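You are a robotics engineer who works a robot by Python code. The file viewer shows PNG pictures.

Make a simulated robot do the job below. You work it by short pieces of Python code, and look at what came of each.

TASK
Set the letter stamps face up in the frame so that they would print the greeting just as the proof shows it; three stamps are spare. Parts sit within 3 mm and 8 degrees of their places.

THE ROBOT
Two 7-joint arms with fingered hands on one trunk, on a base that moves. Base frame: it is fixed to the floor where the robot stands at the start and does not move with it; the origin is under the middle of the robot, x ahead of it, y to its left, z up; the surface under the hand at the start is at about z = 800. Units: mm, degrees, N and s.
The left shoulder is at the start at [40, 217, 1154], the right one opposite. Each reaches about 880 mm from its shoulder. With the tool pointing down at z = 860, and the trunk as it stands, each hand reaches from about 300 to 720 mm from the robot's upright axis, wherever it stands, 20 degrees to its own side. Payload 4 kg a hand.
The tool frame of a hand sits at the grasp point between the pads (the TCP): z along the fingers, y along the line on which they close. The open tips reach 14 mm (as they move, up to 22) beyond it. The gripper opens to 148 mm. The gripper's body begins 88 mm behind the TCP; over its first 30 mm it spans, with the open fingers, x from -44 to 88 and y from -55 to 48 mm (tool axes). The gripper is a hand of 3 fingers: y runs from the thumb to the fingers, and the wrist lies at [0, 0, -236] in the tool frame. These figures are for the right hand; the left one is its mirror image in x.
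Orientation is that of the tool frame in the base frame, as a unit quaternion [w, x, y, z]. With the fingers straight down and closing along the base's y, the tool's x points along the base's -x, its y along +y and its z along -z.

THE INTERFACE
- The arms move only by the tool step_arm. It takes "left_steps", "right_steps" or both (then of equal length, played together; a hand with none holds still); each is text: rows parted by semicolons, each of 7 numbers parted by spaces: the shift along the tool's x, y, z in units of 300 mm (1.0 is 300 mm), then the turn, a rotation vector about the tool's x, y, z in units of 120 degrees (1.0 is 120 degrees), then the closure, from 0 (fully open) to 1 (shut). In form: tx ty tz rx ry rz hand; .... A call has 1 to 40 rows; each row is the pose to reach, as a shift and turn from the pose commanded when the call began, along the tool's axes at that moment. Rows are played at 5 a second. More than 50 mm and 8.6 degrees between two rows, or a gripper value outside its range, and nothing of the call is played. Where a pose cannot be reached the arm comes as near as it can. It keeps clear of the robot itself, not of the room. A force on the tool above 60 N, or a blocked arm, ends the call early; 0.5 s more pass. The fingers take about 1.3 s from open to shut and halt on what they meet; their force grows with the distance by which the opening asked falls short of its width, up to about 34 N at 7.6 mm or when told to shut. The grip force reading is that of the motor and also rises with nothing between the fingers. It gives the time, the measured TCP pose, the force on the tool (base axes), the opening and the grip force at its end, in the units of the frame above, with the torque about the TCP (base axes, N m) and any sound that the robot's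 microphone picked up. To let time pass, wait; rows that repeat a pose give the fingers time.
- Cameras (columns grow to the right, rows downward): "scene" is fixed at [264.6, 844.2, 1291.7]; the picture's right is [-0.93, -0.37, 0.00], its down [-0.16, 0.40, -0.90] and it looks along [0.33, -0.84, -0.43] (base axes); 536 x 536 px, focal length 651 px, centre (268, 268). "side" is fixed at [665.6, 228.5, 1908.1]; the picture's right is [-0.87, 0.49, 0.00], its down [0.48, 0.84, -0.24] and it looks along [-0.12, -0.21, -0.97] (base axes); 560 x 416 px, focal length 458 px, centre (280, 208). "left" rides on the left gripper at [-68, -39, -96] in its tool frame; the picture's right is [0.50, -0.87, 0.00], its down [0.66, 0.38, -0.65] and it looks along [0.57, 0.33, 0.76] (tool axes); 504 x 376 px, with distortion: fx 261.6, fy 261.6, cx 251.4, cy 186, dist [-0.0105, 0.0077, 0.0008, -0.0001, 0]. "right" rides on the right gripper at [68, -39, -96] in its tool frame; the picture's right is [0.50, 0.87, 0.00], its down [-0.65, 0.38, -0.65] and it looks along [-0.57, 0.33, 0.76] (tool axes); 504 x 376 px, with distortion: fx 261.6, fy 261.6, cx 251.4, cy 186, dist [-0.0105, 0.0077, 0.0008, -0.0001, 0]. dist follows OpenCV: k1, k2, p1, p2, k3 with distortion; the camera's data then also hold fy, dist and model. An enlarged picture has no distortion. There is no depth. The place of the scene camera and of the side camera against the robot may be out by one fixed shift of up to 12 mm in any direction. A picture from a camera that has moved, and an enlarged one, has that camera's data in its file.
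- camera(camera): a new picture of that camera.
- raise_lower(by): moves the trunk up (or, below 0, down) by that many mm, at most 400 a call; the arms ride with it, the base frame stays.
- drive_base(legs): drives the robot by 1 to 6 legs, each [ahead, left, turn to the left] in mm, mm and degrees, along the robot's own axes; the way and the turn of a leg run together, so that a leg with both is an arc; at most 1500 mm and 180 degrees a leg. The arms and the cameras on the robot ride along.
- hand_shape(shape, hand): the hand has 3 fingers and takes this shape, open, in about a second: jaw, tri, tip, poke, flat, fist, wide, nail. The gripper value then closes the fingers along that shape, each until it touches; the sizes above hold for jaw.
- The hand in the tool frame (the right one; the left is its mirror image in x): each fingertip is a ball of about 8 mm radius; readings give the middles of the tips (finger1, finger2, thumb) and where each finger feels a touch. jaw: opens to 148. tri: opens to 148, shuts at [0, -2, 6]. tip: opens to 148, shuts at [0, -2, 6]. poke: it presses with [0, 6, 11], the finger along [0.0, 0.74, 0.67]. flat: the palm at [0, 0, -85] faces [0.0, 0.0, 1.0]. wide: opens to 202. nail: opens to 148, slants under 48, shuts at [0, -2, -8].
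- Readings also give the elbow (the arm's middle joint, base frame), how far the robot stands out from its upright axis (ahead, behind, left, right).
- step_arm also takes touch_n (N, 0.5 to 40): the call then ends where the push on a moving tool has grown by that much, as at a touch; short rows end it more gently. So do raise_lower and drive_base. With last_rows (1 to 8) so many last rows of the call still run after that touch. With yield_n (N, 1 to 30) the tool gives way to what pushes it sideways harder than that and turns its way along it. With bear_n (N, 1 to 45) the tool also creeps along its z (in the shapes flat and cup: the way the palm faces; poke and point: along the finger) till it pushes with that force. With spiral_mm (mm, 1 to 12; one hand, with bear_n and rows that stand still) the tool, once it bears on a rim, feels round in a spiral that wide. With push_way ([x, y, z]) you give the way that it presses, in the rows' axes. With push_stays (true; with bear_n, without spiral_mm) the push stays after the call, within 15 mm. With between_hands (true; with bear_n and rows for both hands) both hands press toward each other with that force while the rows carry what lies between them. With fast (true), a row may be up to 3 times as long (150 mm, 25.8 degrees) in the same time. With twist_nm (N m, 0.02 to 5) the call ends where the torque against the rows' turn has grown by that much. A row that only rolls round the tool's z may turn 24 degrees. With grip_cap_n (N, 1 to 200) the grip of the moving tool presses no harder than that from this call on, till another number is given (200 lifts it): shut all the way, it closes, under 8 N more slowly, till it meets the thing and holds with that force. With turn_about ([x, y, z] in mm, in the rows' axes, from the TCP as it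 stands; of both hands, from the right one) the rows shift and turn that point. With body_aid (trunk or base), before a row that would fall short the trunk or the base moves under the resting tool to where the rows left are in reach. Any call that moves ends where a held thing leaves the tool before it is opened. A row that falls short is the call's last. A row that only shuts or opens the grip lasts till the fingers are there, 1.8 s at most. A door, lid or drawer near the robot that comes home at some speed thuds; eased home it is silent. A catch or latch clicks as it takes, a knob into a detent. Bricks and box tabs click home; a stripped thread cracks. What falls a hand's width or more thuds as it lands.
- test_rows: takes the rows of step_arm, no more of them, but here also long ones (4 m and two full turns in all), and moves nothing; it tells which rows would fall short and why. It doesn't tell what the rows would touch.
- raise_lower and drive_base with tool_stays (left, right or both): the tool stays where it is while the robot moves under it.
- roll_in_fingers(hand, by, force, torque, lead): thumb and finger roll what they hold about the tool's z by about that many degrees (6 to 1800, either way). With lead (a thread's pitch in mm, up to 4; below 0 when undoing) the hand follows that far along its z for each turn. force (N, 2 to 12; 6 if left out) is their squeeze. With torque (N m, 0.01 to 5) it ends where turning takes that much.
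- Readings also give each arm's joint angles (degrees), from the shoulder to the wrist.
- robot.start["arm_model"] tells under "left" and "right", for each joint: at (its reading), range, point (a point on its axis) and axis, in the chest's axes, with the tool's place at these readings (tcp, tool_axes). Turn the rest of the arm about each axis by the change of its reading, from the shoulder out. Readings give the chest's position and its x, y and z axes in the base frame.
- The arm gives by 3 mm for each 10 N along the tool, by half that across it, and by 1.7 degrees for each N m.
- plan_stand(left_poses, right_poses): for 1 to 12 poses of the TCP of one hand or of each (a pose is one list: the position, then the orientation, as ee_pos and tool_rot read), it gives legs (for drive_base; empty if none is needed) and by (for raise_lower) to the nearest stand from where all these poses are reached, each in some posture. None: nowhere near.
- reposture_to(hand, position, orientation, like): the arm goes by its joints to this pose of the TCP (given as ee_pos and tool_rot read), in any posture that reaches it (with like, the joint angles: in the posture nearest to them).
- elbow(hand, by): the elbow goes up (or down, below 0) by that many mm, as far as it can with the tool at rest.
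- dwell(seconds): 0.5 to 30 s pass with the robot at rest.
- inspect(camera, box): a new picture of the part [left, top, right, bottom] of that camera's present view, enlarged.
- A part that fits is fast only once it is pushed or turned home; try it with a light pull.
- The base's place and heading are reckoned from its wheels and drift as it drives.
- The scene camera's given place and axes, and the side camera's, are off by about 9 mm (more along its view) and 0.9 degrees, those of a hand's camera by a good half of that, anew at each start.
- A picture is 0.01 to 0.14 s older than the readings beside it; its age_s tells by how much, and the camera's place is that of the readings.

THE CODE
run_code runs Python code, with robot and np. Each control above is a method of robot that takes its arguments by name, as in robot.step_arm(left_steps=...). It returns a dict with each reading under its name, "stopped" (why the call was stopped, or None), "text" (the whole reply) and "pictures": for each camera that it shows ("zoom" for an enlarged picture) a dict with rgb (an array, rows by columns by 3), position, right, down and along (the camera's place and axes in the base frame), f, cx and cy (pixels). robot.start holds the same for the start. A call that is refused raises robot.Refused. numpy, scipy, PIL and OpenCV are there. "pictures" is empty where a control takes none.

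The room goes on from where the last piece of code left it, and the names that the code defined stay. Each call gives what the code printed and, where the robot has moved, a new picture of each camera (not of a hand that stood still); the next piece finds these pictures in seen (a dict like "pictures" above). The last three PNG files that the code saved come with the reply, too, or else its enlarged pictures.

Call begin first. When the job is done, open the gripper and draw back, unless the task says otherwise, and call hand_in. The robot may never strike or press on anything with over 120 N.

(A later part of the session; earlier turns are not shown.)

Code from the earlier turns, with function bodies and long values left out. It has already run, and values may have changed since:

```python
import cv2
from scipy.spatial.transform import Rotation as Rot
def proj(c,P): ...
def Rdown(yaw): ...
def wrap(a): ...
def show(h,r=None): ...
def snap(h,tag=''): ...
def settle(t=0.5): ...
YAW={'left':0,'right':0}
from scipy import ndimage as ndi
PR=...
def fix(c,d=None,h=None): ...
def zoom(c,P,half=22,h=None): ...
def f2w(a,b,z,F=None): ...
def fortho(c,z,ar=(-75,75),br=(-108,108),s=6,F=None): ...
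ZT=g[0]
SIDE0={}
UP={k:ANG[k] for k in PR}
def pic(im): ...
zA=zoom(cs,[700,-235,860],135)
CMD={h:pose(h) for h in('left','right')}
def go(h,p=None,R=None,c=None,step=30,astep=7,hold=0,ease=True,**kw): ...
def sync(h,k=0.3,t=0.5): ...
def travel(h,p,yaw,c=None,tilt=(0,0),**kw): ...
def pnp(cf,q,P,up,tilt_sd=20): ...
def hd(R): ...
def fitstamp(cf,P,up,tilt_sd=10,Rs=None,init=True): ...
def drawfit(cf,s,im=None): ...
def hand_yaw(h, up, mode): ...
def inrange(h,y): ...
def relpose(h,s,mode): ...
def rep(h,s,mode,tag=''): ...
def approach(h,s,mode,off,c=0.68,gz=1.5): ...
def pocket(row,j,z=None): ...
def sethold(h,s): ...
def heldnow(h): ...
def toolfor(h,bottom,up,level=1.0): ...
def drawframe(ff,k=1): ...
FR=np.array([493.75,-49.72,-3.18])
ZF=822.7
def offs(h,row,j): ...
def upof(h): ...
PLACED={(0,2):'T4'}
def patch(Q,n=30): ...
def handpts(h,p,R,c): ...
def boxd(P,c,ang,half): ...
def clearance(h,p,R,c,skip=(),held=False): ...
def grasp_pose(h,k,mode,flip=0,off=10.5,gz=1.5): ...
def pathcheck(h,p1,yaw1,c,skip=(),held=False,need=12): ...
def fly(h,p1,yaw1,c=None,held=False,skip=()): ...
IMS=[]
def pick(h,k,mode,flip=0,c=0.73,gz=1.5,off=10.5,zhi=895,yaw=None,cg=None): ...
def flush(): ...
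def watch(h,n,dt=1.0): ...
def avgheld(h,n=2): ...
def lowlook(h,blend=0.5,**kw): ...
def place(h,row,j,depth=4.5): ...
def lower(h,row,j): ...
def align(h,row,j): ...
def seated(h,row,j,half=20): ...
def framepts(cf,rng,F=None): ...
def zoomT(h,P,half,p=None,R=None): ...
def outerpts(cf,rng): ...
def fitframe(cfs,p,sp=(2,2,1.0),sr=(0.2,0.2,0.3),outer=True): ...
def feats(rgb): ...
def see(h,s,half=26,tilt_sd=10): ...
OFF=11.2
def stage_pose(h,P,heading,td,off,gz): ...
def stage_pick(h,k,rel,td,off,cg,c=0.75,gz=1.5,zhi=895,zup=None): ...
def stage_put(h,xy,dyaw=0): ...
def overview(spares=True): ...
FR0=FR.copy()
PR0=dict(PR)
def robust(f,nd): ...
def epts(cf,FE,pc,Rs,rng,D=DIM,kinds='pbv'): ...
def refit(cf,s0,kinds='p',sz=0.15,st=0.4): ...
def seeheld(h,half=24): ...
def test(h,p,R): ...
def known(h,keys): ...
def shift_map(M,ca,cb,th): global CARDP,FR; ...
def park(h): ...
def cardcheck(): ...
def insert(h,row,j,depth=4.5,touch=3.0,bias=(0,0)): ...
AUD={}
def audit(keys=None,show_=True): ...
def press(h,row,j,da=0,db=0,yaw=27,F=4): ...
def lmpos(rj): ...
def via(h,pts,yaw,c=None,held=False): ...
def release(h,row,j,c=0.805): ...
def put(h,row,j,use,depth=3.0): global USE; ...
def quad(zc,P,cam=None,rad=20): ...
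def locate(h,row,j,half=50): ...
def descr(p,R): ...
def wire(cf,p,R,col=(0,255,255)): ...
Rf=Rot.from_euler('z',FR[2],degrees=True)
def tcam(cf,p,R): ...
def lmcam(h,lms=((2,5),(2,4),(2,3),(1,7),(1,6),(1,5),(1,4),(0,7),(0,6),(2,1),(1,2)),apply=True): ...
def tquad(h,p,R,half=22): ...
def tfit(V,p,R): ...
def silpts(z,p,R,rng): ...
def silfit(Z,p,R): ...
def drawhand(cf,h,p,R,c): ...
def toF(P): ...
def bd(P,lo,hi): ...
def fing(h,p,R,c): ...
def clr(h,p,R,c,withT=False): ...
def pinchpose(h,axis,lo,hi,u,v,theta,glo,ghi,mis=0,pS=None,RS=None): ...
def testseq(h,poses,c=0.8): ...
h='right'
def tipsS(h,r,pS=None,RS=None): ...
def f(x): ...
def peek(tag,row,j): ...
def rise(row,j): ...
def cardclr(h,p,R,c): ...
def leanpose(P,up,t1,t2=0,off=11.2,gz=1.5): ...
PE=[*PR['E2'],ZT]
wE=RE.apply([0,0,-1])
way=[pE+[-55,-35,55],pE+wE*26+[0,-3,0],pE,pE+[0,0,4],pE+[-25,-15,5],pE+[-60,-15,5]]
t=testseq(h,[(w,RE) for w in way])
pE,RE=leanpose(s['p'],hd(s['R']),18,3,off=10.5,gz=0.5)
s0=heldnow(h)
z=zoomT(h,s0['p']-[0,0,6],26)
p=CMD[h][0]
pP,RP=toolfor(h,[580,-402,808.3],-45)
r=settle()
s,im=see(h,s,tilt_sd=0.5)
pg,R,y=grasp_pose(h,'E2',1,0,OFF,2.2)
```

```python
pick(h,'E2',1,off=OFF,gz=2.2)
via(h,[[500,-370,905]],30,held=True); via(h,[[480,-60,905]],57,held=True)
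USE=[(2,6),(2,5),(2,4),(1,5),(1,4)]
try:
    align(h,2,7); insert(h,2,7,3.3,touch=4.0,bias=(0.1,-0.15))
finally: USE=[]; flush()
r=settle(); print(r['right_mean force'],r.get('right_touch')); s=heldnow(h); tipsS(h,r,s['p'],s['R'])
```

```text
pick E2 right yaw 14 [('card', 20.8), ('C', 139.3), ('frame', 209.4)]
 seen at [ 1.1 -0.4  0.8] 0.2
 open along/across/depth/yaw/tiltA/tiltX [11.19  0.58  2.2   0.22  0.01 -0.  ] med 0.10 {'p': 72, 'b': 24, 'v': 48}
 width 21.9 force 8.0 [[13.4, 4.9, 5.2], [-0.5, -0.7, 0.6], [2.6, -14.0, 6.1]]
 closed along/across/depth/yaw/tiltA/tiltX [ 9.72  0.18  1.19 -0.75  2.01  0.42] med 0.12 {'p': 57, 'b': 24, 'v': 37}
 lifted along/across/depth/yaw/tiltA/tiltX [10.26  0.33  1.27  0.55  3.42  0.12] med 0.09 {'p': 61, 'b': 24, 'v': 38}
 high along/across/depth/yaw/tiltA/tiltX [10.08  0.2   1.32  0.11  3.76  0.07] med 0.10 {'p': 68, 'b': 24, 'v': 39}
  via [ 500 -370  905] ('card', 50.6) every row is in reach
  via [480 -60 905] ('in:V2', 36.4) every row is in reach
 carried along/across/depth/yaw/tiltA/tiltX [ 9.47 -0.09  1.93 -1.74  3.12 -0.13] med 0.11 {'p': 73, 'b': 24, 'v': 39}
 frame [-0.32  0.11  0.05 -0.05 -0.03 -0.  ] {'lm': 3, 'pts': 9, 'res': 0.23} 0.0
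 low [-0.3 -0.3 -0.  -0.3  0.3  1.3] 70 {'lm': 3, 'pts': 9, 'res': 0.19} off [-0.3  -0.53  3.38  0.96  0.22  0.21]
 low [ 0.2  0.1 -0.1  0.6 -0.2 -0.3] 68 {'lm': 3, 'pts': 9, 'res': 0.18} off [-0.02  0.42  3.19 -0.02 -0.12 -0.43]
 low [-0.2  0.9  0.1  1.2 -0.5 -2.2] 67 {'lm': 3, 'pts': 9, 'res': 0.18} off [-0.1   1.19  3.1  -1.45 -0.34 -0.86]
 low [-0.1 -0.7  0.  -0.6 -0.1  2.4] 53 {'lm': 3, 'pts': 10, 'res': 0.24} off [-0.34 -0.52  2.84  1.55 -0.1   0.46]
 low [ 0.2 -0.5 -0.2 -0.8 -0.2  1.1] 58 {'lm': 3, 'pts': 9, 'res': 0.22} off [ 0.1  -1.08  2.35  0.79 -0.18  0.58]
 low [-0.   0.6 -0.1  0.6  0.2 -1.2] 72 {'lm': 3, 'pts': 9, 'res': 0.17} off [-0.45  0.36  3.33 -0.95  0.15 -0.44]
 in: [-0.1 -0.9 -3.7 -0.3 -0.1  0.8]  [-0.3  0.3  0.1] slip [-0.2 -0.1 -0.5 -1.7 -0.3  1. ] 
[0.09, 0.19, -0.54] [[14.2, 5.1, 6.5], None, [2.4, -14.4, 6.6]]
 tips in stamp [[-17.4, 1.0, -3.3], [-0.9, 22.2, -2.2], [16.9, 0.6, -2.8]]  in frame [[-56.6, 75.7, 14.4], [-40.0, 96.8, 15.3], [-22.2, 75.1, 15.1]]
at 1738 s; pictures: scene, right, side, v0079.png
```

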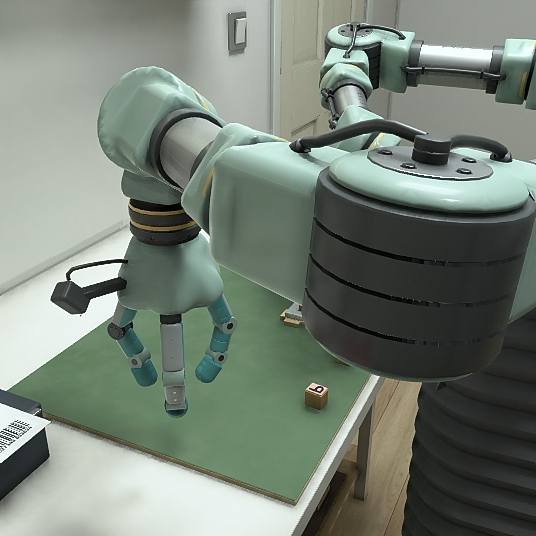

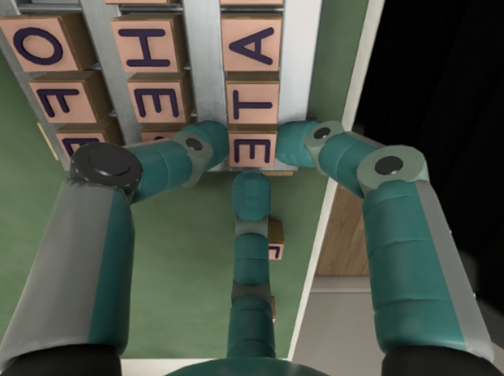

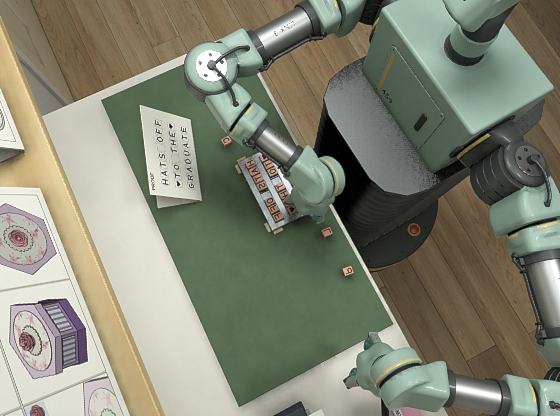

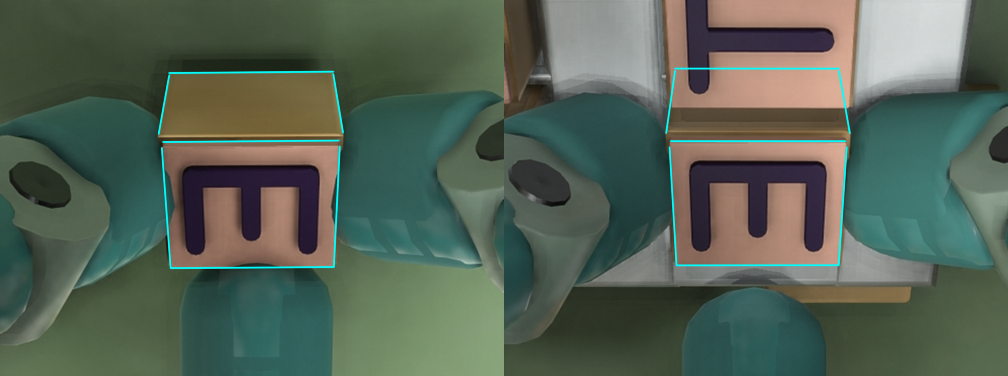

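```python
go(h,c=0.808,hold=2); o,T=peek('open',2,7)
go(h,CMD[h][0]+Rf.apply([-2.0,0.6,0]),c=0.775,hold=2); o,T=peek('wider',2,7)
try:
    assert o is not None and abs(o[2]-15.3)<1.3 and abs(o[4:6]).max()<3
    rise(2,7)
finally: flush()
```

```text
open F [-1.88, 0.29, 1.24] tips [[-59.5, 73.8, 14.2], [-38.2, 100.1, 14.2], [-18.9, 72.5, 13.9]] touch [None, None, [-9.3, 71.4, 17.5]] seat [ 0.   0.4 14.4  0.1 -0.4 -0.6  0. ]
wider F [-2.24, 0.71, 1.34] tips [[-62.3, 72.4, 14.7], [-40.8, 108.8, 12.9], [-18.5, 71.6, 14.5]] touch [None, None, [-7.6, 70.0, 20.1]] seat [ 0.1  0.1 14.5  0.1 -0.3 -0.6  0.1]
up F [-0.23, -0.06, 0.01] tips [[-62.3, 72.4, 16.2], [-40.8, 108.8, 14.4], [-19.5, 72.3, 16.4]] touch [] seat [-0.8  0.7 15.5  0.2 -0.6 -0.4  0.1]
up F [-0.14, -0.12, -0.34] tips [[-62.3, 72.4, 17.7], [-40.8, 108.8, 15.9], [-20.5, 72.3, 18.0]] touch [] seat [-0.4  0.1 14.7  0.  -0.2 -0.4  0.2]
up F [0.09, 0.29, -0.33] tips [[-62.3, 72.4, 19.7], [-40.8, 108.8, 17.9], [-20.5, 72.3, 20.0]] touch [] seat [-0.4  0.6 15.6  0.1 -0.5 -0.2  0. ]
up F [-0.36, 0.11, -0.08] tips [[-62.3, 72.4, 22.7], [-40.8, 108.8, 20.9], [-20.5, 72.3, 23.0]] touch [] seat [-0.2  0.3 15.4  0.1 -0.4 -0.1  0.1]
 lm 3 [ 0.32  0.43  0.47 -0.02  0.02 -0.  ] rms 0.26
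 seated (2, 7) E2 [-0.5  0.4 15.4  0.1  0.2  0.2  0.1]
 seated (1, 7) V1 None
 seated (2, 6) T2 [-0.6  0.2 15.3  0.1  0.6 -0.4  0. ]
at 1752 s; pictures: scene, right, side, v0080.png
```

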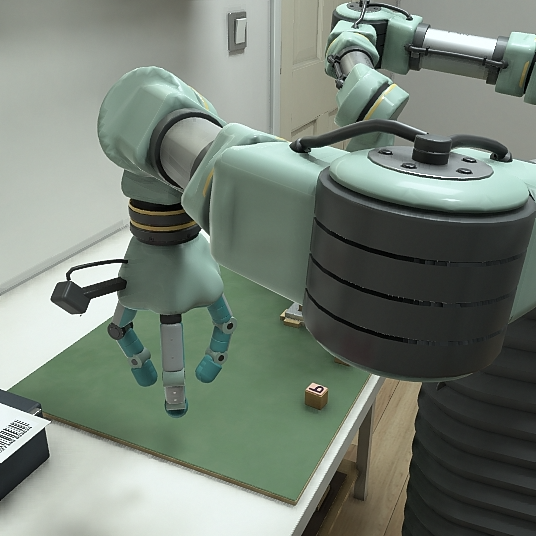

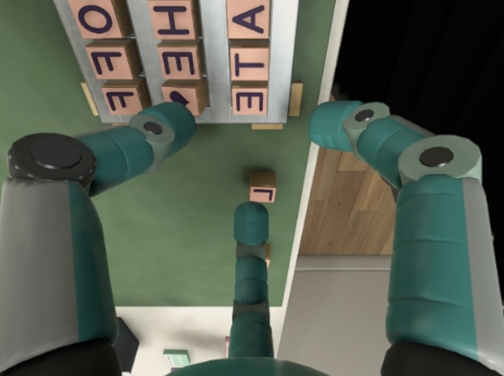

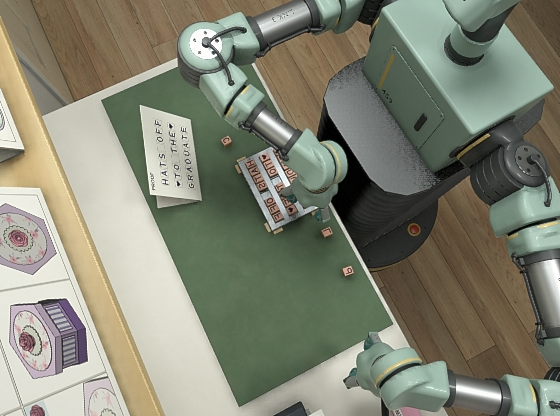

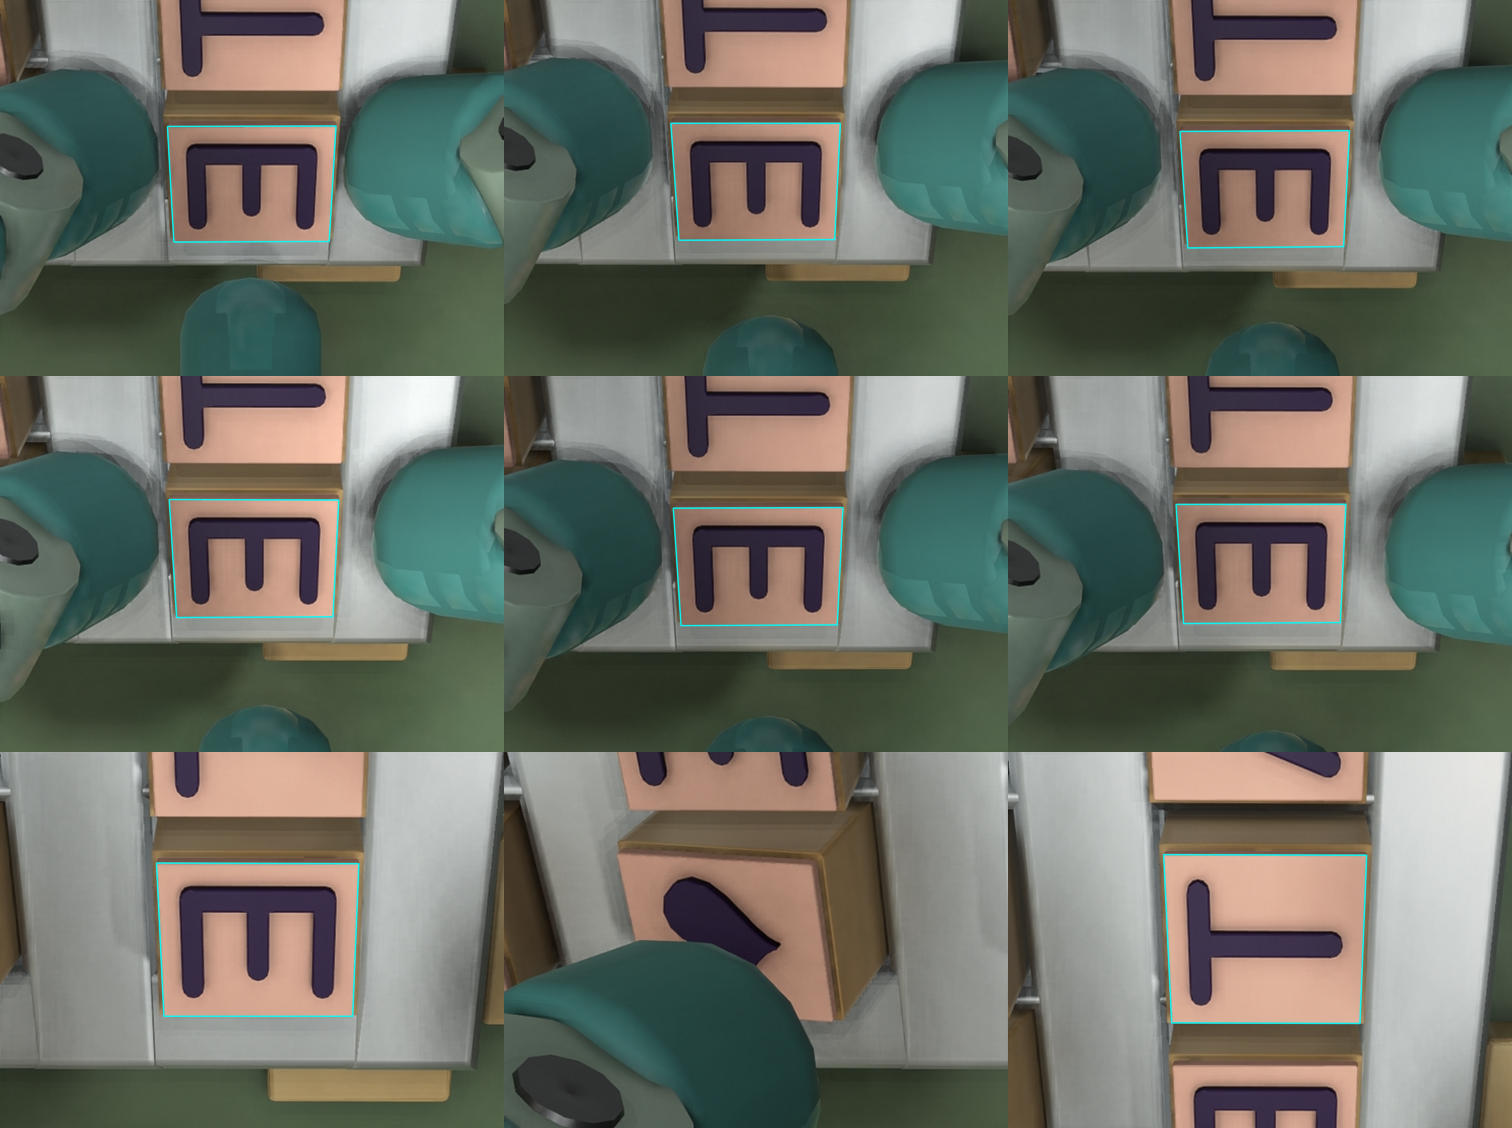

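```python
P=pocket(1,7,ZF+16); TV=[]
pH=P+Rf.apply([2,1,0.8]); RH=Rot.from_euler('z',FR[2],degrees=True)
for pp,yaw in(([P[0],P[1]+10,895],57),([P[0]-10,P[1],895],150)):
    fly(h,pp,yaw,c=0.45); settle(); lmcam(h,lms=((2,5),(2,4),(2,3),(2,6),(1,6),(1,5),(1,4),(0,7),(0,6),(0,5)))
    o,im=seated(h,1,7,24); IMS.append(im); print(o if o is None else o.round(1))
    z,uv=tquad(h,pH,RH,24)
    if uv is not None: TV.append((z,uv))
pH,RH=tfit(TV,pH,RH); descr(pH,RH); print(toF(pH)-toF(pocket(1,7)))
for z,uv in TV: IMS.append(wire(z,pH,RH))
flush()
```

```text
lm 4 [ 0.39 -0.54 -0.57  0.03 -0.08  0.12] rms 0.29
[ 2.8 -0.4 16.6  0.1  9.  -0.7  0.1]
 face [ 0.7 -1.5] L 20.7 W 17.0 ang -2.3 q 1.0
 lm 8 [-1.28 -0.27 -0.37 -0.03  0.    0.05] rms 0.45
[ 3.9 -0.7 19.9  0.2  5.1 -0.8  0.2]
 face [ 0.6 -1.6] L 22.1 W 16.9 ang 0.4 q 0.8
 fit [ 0.66 -1.58 -0.11  0.8   9.24  0.16] rms 0.25
axes (frame coords): x [ 0.99  0.   -0.16] y [-0.    1.    0.01] z [ 0.16 -0.01  0.99]
centre [ 1.02 74.76  6.09]
[11.  9.  0.] [13.6 83.7 15. ]
[ 11.    9.  -21.5] [10.1 83.9 -6.2]
[11. -9.  0.] [13.6 65.7 14.9]
[ 11.   -9.  -21.5] [10.2 65.9 -6.3]
[-11.   9.   0.] [-8.1 83.7 18.5]
[-11.    9.  -21.5] [-11.6  83.8  -2.7]
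[-11.  -9.   0.] [-8.1 65.7 18.4]
[-11.   -9.  -21.5] [-11.6  65.8  -2.8]
[ 2.75 -0.54 16.69]
at 1759 s; pictures: scene, right, side, v0081.png
```

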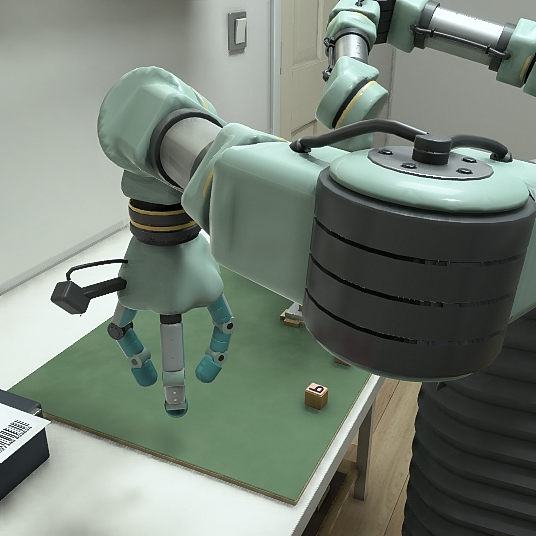

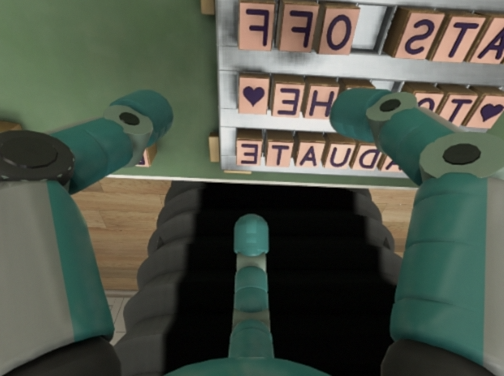

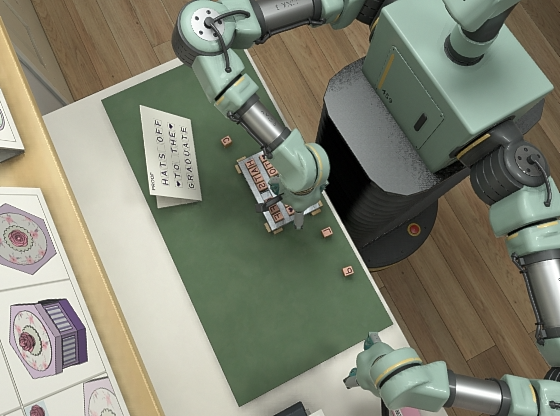

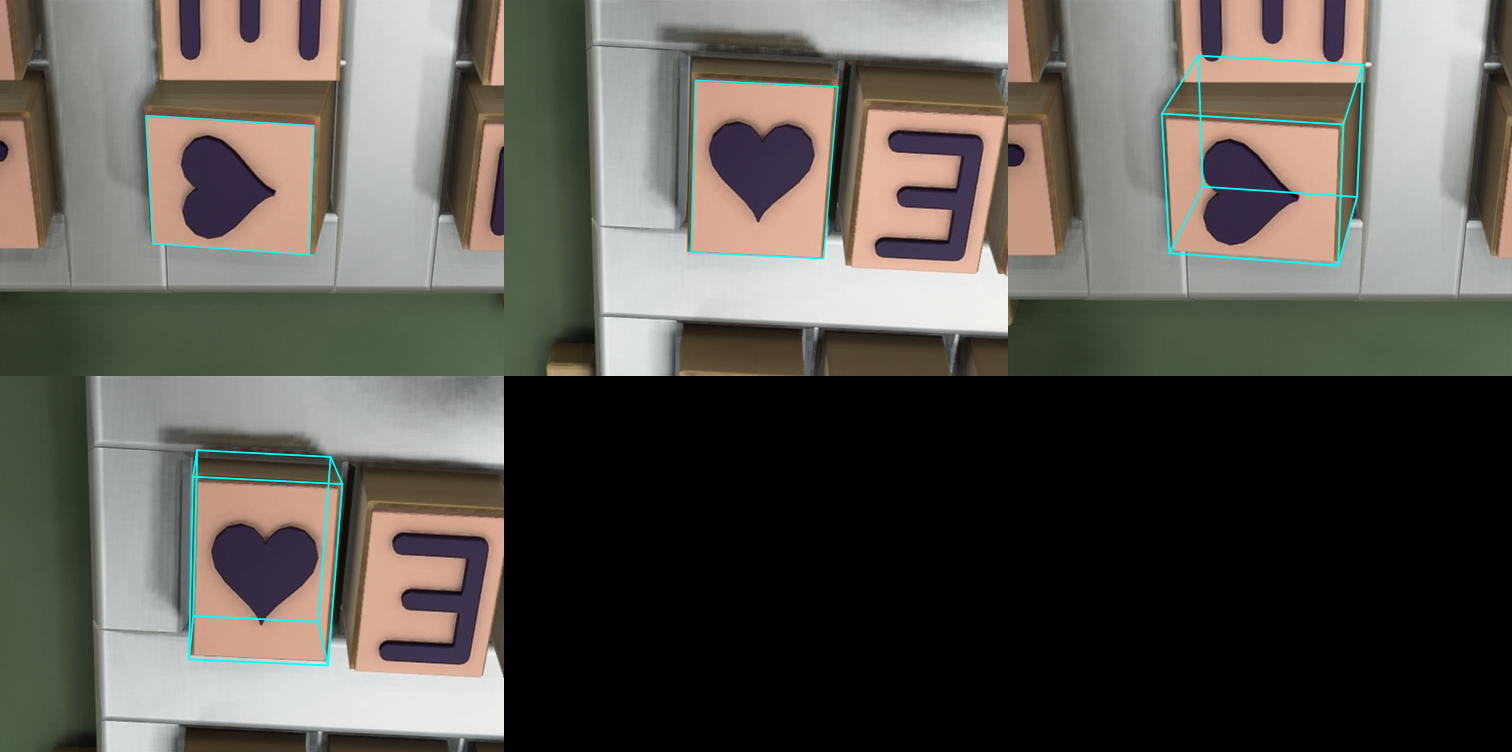

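```python
LMS=((2,5),(2,4),(2,3),(2,6),(1,6),(1,5),(1,4),(0,7),(0,6),(0,5))
def press2(row,j,da=0,db=0,yaw=27,F=4):
    P=pocket(row,j)+Rf.apply([da,db,0])
    fly(h,[P[0],P[1],895],yaw,c=0.45); settle(); lmcam(h,LMS)
    go(h,c=1.0,grip_cap_n=6); r=settle(1.0); 
    go(h,[P[0],P[1],864],Rdown(yaw),step=8,touch_n=3); r=settle(); p,R=CMD[h]; print('tips',toF(p+R.apply(np.array(r[h+'_fingertips']))).round(1).tolist())
    r=go(h,[P[0],P[1],849.5],step=0.8,touch_n=F); print('touch' if r['stopped'] else 'no touch',CMD[h][0]); r=settle(); p,R=CMD[h]
    print(r[h+'_mean force'],[None if t is None else toF(p+R.apply(t)).round(1).tolist() for t in (r.get(h+'_touch') or [])])
    go(h,[P[0],P[1],895],step=8); go(h,c=0.45,hold=2); settle(); lmcam(h,LMS); o,im=seated(h,row,j,24); print('after',o if o is None else o.round(1)); IMS.append(im)
press2(1,7,1.0,1.0); flush()
```

```text
lm 4 [ 0.13  0.07  0.24  0.06 -0.01 -0.02] rms 0.22
tips [[-6.2, 76.7, 34.5], [3.7, 82.1, 33.5], [4.7, 70.6, 34.8]]
touch [500.35  26.08 855.3 ]
[-0.08, -0.34, 0.5] []
 lm 4 [ 0.54 -0.84  0.13  0.06 -0.02 -0.03] rms 0.23
after [-0.3 -0.3 15.2  0.3  0.4  0.1  0.1]
at 1779 s; pictures: scene, right, side, v0082.png
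```

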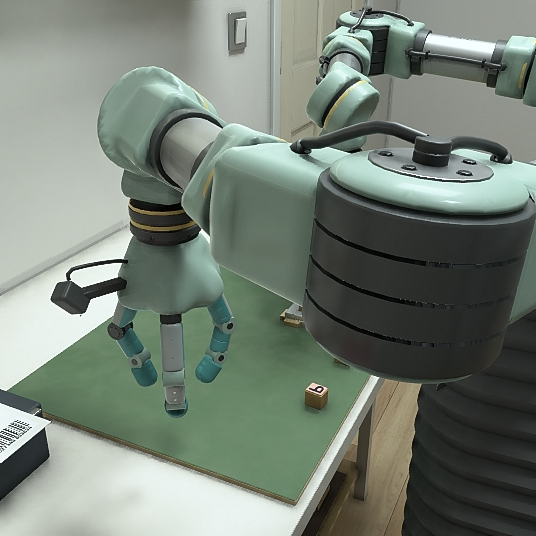

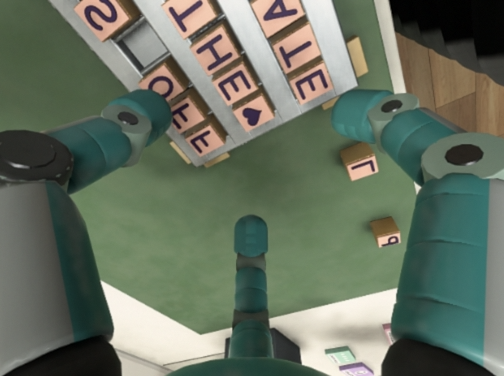

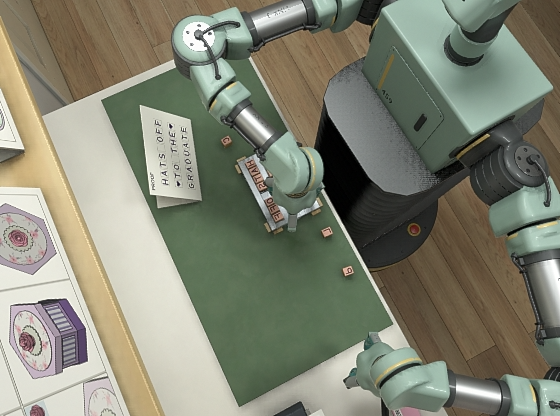

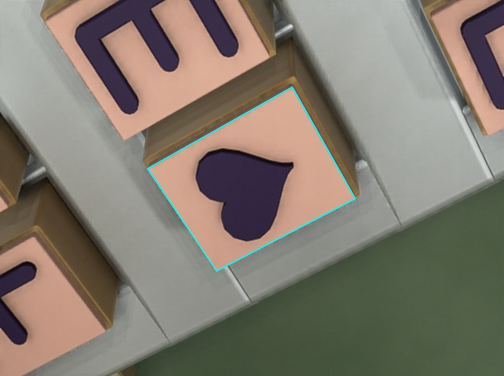

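```python
RES={}
for jj in(6,3,0.5):
    P=f2w(0,-75.25+21.5*jj+32,ZF); fly(h,[P[0],P[1],915],57,c=0.15); settle()
    for (row,j) in sorted(PLACED):
        if abs(j-jj)<=1.6:
            o,im=seated(h,row,j,22); RES[row,j]=o
for rj in sorted(PLACED): print(rj,PLACED[rj],None if RES.get(rj) is None else RES[rj].round(1))
fly(h,[480,-380,940],60,c=0.3)
audit(show_=False)
c=snap('side'); z=zoom(c,[*FR0[:2],830],112); im=fortho(fix(z),838,(-75,75),(-108,108),3.5,F=FR0)
pic(np.hstack([im,im[:,::-1]]))
z=zoom(c,[700,-235,860],135); pic(np.hstack([z['rgb'],zA['rgb']]))
for k in 'PLC':
    P=[*PR0[k],ZT]; z=zoom(c,P,20); q=quad(z,P); print(k,q and ((q['c']-SIDE0[k][0]).round(1),round(q['ang']-SIDE0[k][1],1)))
```

```text
(0, 0) H2 [ 0.3 -0.4 16.9 -0.3  2.4  1.9  0.5]
(0, 1) A2 [ 0.9  0.  14.4 -0.2  0.2 -0.1  0.1]
(0, 2) T4 [ 0.6 -0.1 14.4  0.3  0.1  0.1  0.1]
(0, 3) S [ 0.2 -0.6 14.8 -0.2  0.3 -0.5  0. ]
(0, 5) O2 None
(0, 6) F1 [ 0.7 -0.6 15.1  0.2  0.8 -0.7  0.1]
(0, 7) F2 [ 0.3  0.  14.9  0.4  0.2 -0.   0.1]
(1, 0) V2 [ 0.7  0.3 14.6 -1.1 -0.6 -1.4  0.1]
(1, 1) T1 [ 0.4  0.5 14.5  0.4  0.4 -0.   0.1]
(1, 2) O1 [ 0.5  0.4 14.1  0.1  0.3  0.1  0.1]
(1, 4) T3 [ 0.5 -0.5 14.9 -0.5  0.  -0.3  0.1]
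(1, 5) H1 None
(1, 6) E1 [ 0.8 -0.6 14.8  0.   0.1 -0.6  0.1]
(1, 7) V1 [ 0.2 -0.6 15.   0.1 -0.2  0.3  0.1]
(2, 0) G [ 1.1  0.6 15.8 -0.2  0.   0.4  0.2]
(2, 1) R [ 0.6  0.8 14.2 -0.4 -0.  -0.3  0.1]
(2, 2) A1 [ 0.8  0.3 14.2  0.4  0.2 -0.1  0.1]
(2, 3) D [ 0.5  0.2 16.1 -0.6 -0.8  1.7  0.5]
(2, 4) U [ 0.5 -0.  14.7 -0.7 -0.2 -0.2  0.1]
(2, 5) A3 None
(2, 6) T2 [ 0.1 -0.2 15.7  0.2  0.7  0.8  0.1]
(2, 7) E2 [ 0.2 -0.1 15.8  0.1  0.6  0.1  0.1]
(0, 0) H2 [-0.1  0.5] yaw -0.1 L 20.86 W 16.56 q 0.8
(0, 1) A2 [-0.   0.3] yaw 0.1 L 20.90 W 16.72 q 0.8
(0, 2) T4 [-0.7  0.1] yaw 0.8 L 21.50 W 16.71 q 0.8
(0, 3) S [0.1 0. ] yaw 0.3 L 20.87 W 16.83 q 0.8
(0, 5) O2 [-0.5 -0.1] yaw 1.6 L 21.51 W 16.75 q 0.7
(0, 6) F1 [ 0.2 -0.5] yaw -0.0 L 20.88 W 16.78 q 0.8
(0, 7) F2 [-0.6  0. ] yaw 0.4 L 21.51 W 16.92 q 0.9
(1, 0) V2 [-0.3  0.5] yaw -0.7 L 21.40 W 16.58 q 0.7
(1, 1) T1 [-0.7  0.5] yaw 0.7 L 21.25 W 16.75 q 0.8
(1, 2) O1 [-0.7  0.3] yaw 0.2 L 21.22 W 16.81 q 0.8
(1, 4) T3 [-0.  -0.4] yaw 0.1 L 21.46 W 16.70 q 0.7
(1, 5) H1 [-0.1  0.1] yaw 0.1 L 21.42 W 16.79 q 0.8
(1, 6) E1 [ 0.  -0.5] yaw -0.1 L 21.41 W 16.85 q 0.8
(1, 7) V1 [-0.5 -0.5] yaw 0.2 L 21.24 W 16.83 q 0.8
(2, 0) G [0.  0.8] yaw 0.0 L 21.20 W 16.59 q 0.7
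(2, 1) R [-0.2  0.5] yaw -0.1 L 21.21 W 16.79 q 0.8
(2, 2) A1 [-0.2 -0.1] yaw 0.9 L 21.19 W 16.74 q 0.9
(2, 3) D [0.1 0.3] yaw 0.5 L 21.20 W 16.86 q 0.7
(2, 4) U [ 0.2 -0.4] yaw -0.0 L 21.21 W 16.81 q 0.8
(2, 5) A3 [ 0.1 -0.4] yaw 0.1 L 21.21 W 16.78 q 0.8
(2, 6) T2 [-0.5 -0. ] yaw -0.1 L 21.18 W 16.79 q 0.8
(2, 7) E2 [-0.5  0.1] yaw 0.2 L 21.15 W 16.87 q 0.9
P (array([ 0., -0.]), -0.0)
L (array([0., 0.]), 0.1)
C (array([0.1, 0. ]), -0.1)
at 1791 s; pictures: scene, right, side, v0083.png, v0084.png
```

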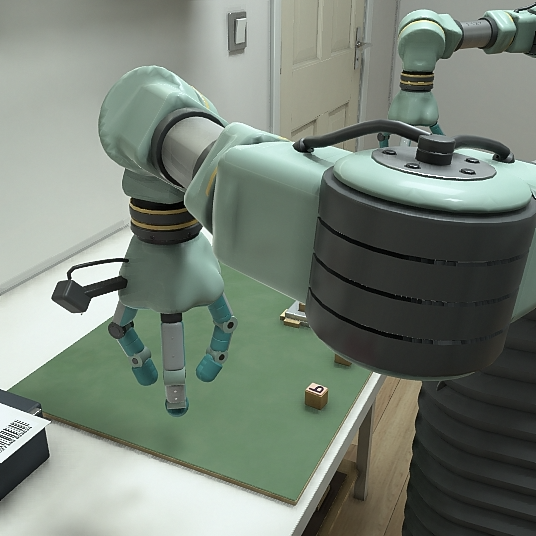

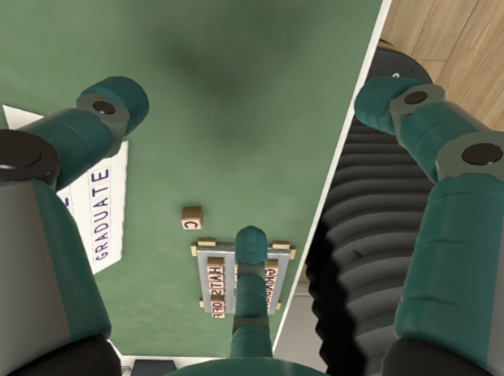

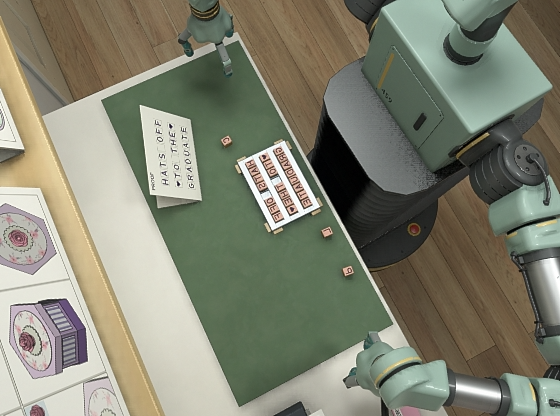

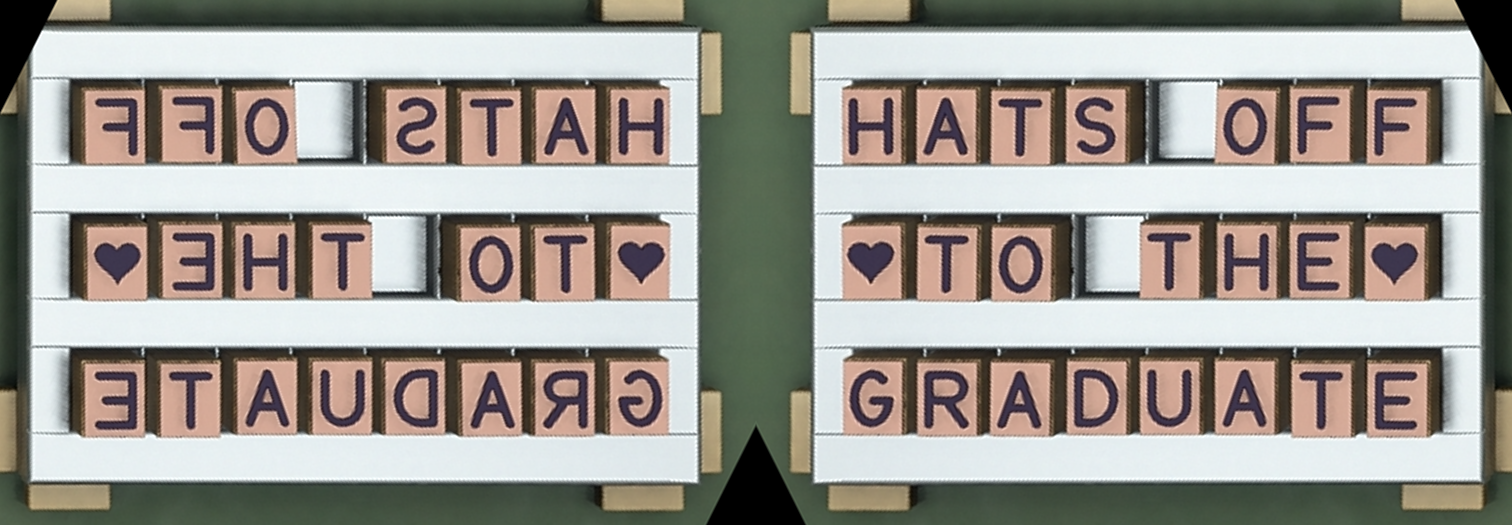

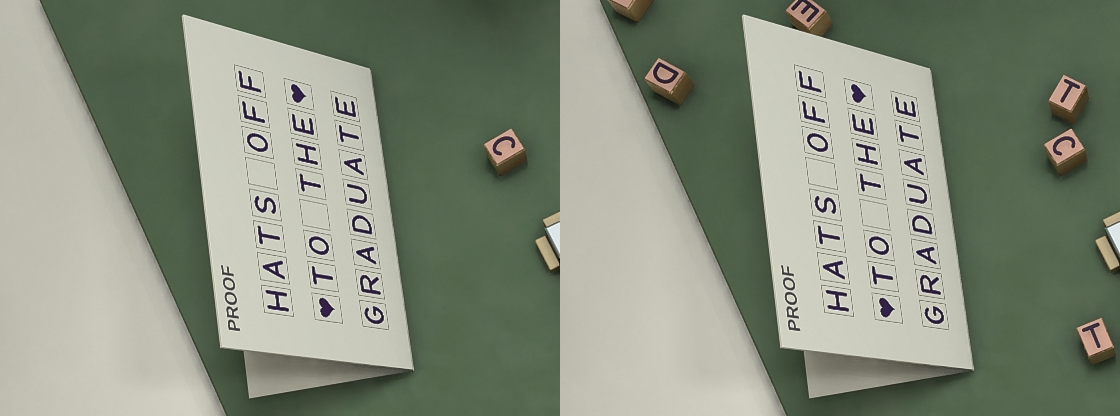

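```python
out=[]
for grp,jj in((((0,5),(1,5),(2,5)),5),(((0,3),(1,2),(2,3)),2.6),(((0,0),),0.3)):
    P=f2w(5,-75.25+21.5*jj+18,ZF); fly(h,[P[0],P[1],905],57,c=0.1); settle()
    for rj in grp:
        o,_=seated(h,*rj,20); print(rj,PLACED[rj],None if o is None else o.round(1))
        if PLACED[rj][0] in 'SHO':
            Q=pocket(*rj,ZF+15.4); z=zoomT(h,Q,18); q=quad(z,Q,cam=z,rad=12); pc,Rs,_=pnp(z,q,Q,FR[2])
            aa,bb=np.meshgrid(np.linspace(12,-12,288),np.linspace(-10,10,240),indexing='ij')
            uv=proj(z,pc+Rs.apply(np.c_[aa.ravel(),bb.ravel(),np.full(aa.size,0.6)])).reshape(288,240,2).astype(np.float32)-.5
            im=cv2.remap(z['rgb'],uv[...,0],uv[...,1],cv2.INTER_LINEAR); m=(im[...,0]<110)&(abs(aa)<9.8)&(abs(bb)<7.8)
            cy,cx=ndi.center_of_mass(m); m2=ndi.shift(m[::-1,::-1].astype(float),(2*cy-287,2*cx-239),order=1)>.5
            print('   symmetry IoU %.2f'%((m&m2).sum()/(m|m2).sum())); out.append(np.vstack([im,np.dstack([m*255,m2*255,m2*255]).astype(np.uint8)]))
fly(h,[480,-380,940],60,c=0.3); pic(np.hstack(out))
```

```text
(0, 5) O2 [ 0.3  0.4 14.7  1.5  0.4 -0.2  0. ]
   symmetry IoU 0.93
(1, 5) H1 [ 0.6  0.9 14.7  0.   0.1 -0.2  0.1]
   symmetry IoU 0.90
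(2, 5) A3 [ 0.7  0.5 14.7 -0.1  0.  -0.2  0.1]
(0, 3) S [ 0.6  1.  14.7  0.  -0.1  0.2  0.1]
   symmetry IoU 0.94
(1, 2) O1 [-0.1  1.3 14.6  0.2  0.2  0.3  0. ]
   symmetry IoU 0.93
(2, 3) D [ 0.7  1.6 14.9  0.1  0.1 -0.2  0.1]
(0, 0) H2 [ 0.8  0.7 15.1 -0.3 -0.1 -0.4  0.2]
   symmetry IoU 0.94
at 1804 s; pictures: scene, side, v0085.png
```

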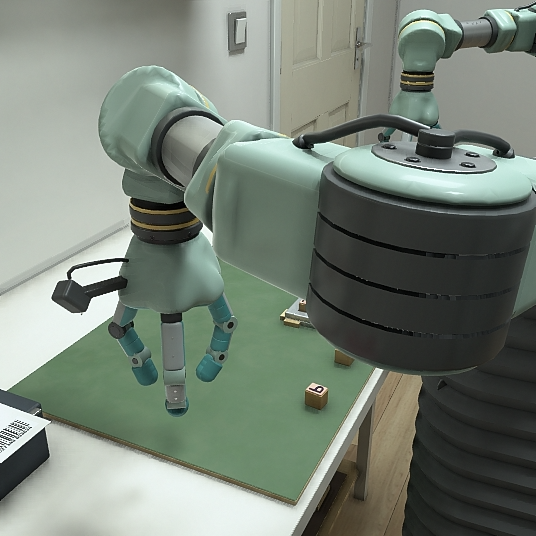

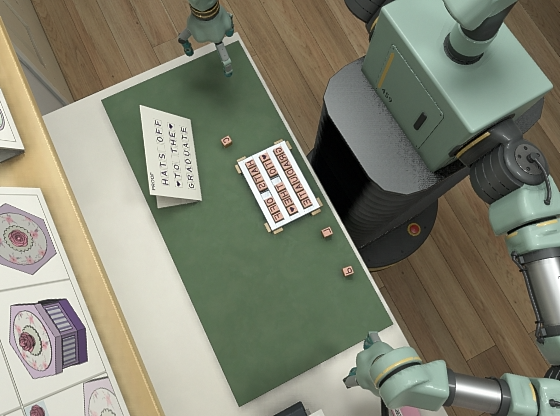

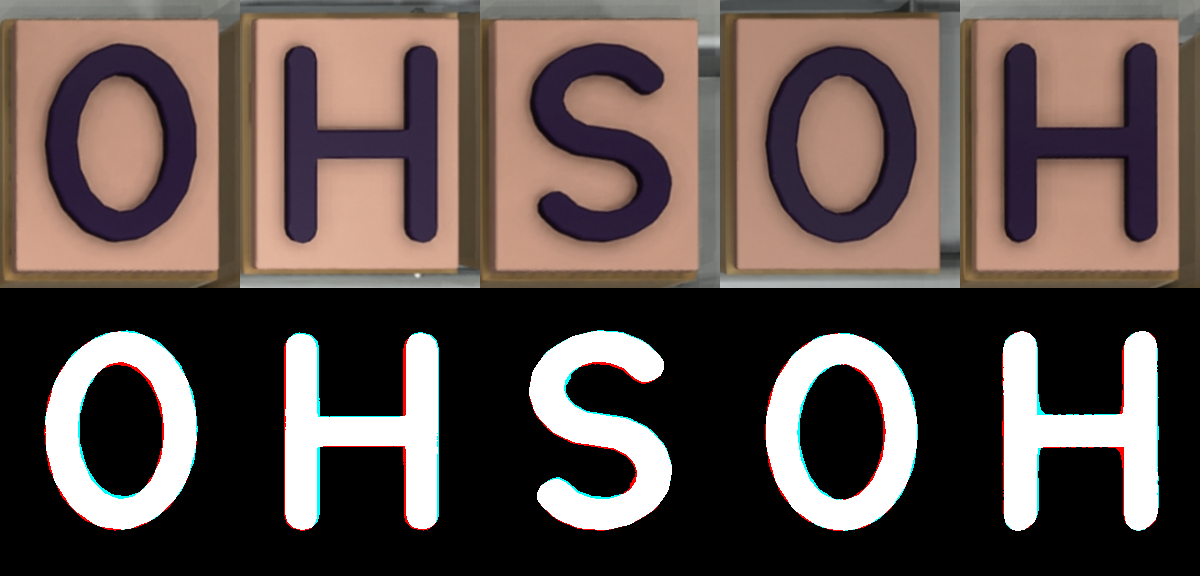

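```python
travel('right',[480,-380,975],60,c=0.0); travel('left',[530,400,975],90,c=0.0); settle(2.0); show('right'); show('left')
old=dict(AUD)
import io,contextlib
with contextlib.redirect_stdout(io.StringIO()): audit(show_=False)
print(len(PLACED),'max offset',max(np.linalg.norm(v) for v in AUD.values()).round(2),'max change',max(np.linalg.norm(AUD[k]-old[k]) for k in AUD).round(2))
overview()
```

```text
right p [ 479.4 -379.6  973.9] yaw 60.0 z [-0.  0. -1.] F [1.0, -0.6, -0.3] w 146.5 gf 0.0 J [127.6, 77.9, -118.4, 128.0, -115.6, 112.4, 41.7]
left p [531.  399.6 974.4] yaw 90.0 z [ 0. -0. -1.] F [0.7, 0.3, -0.4] w 145.9 gf 0.1 J [111.2, 74.3, -102.1, 116.1, -120.3, 116.3, 2.6]
22 max offset 0.85 max change 0.03
P (array([ 0., -0.]), 0.1)
L (array([0., 0.]), 0.1)
C (array([0.1, 0. ]), 0.0)
at 1810 s; pictures: scene, right, left, side, v0086.png
```

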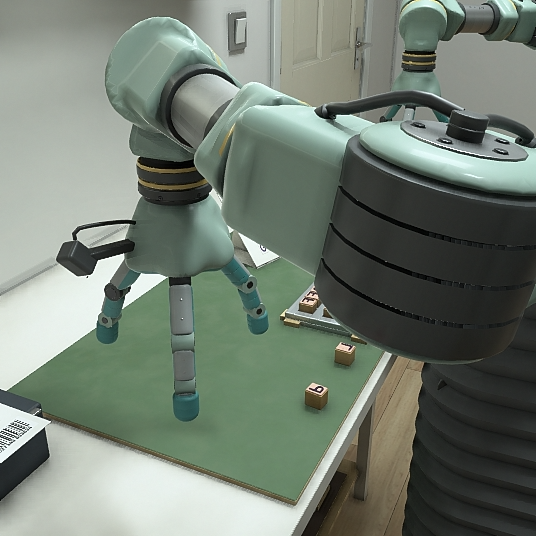

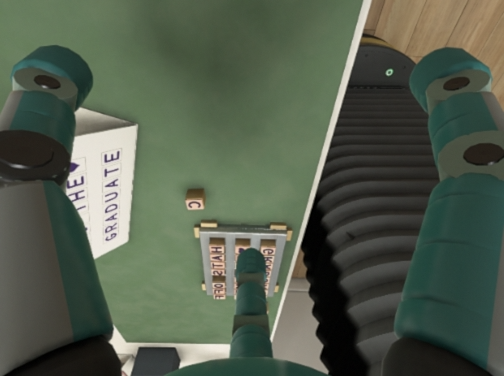

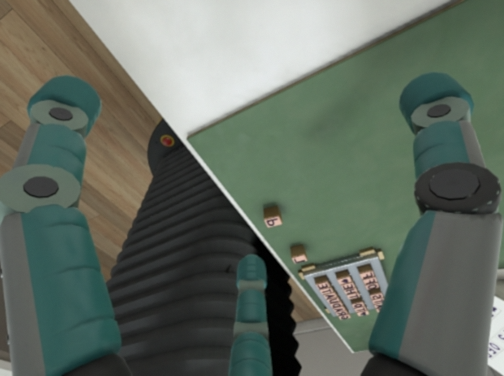

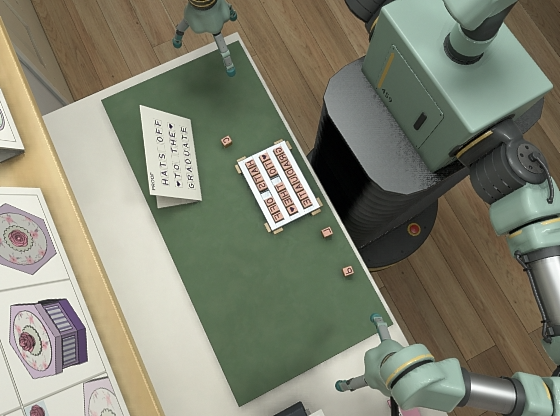

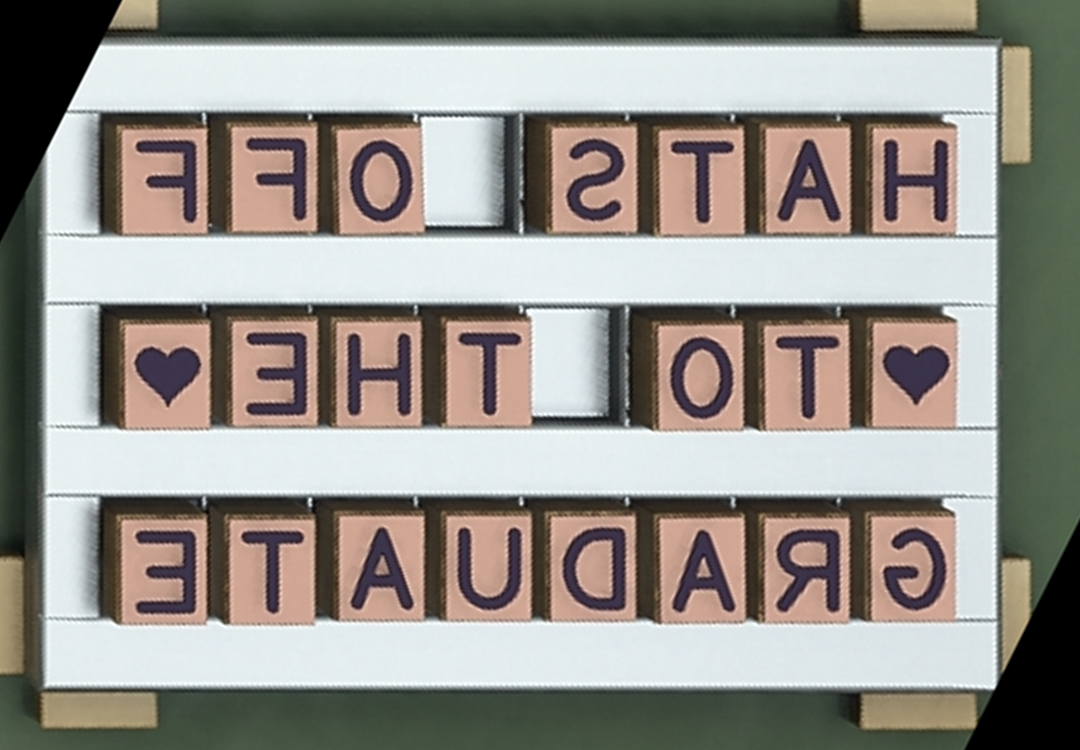

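Request:
hand_in()

```text
Handed in.
```

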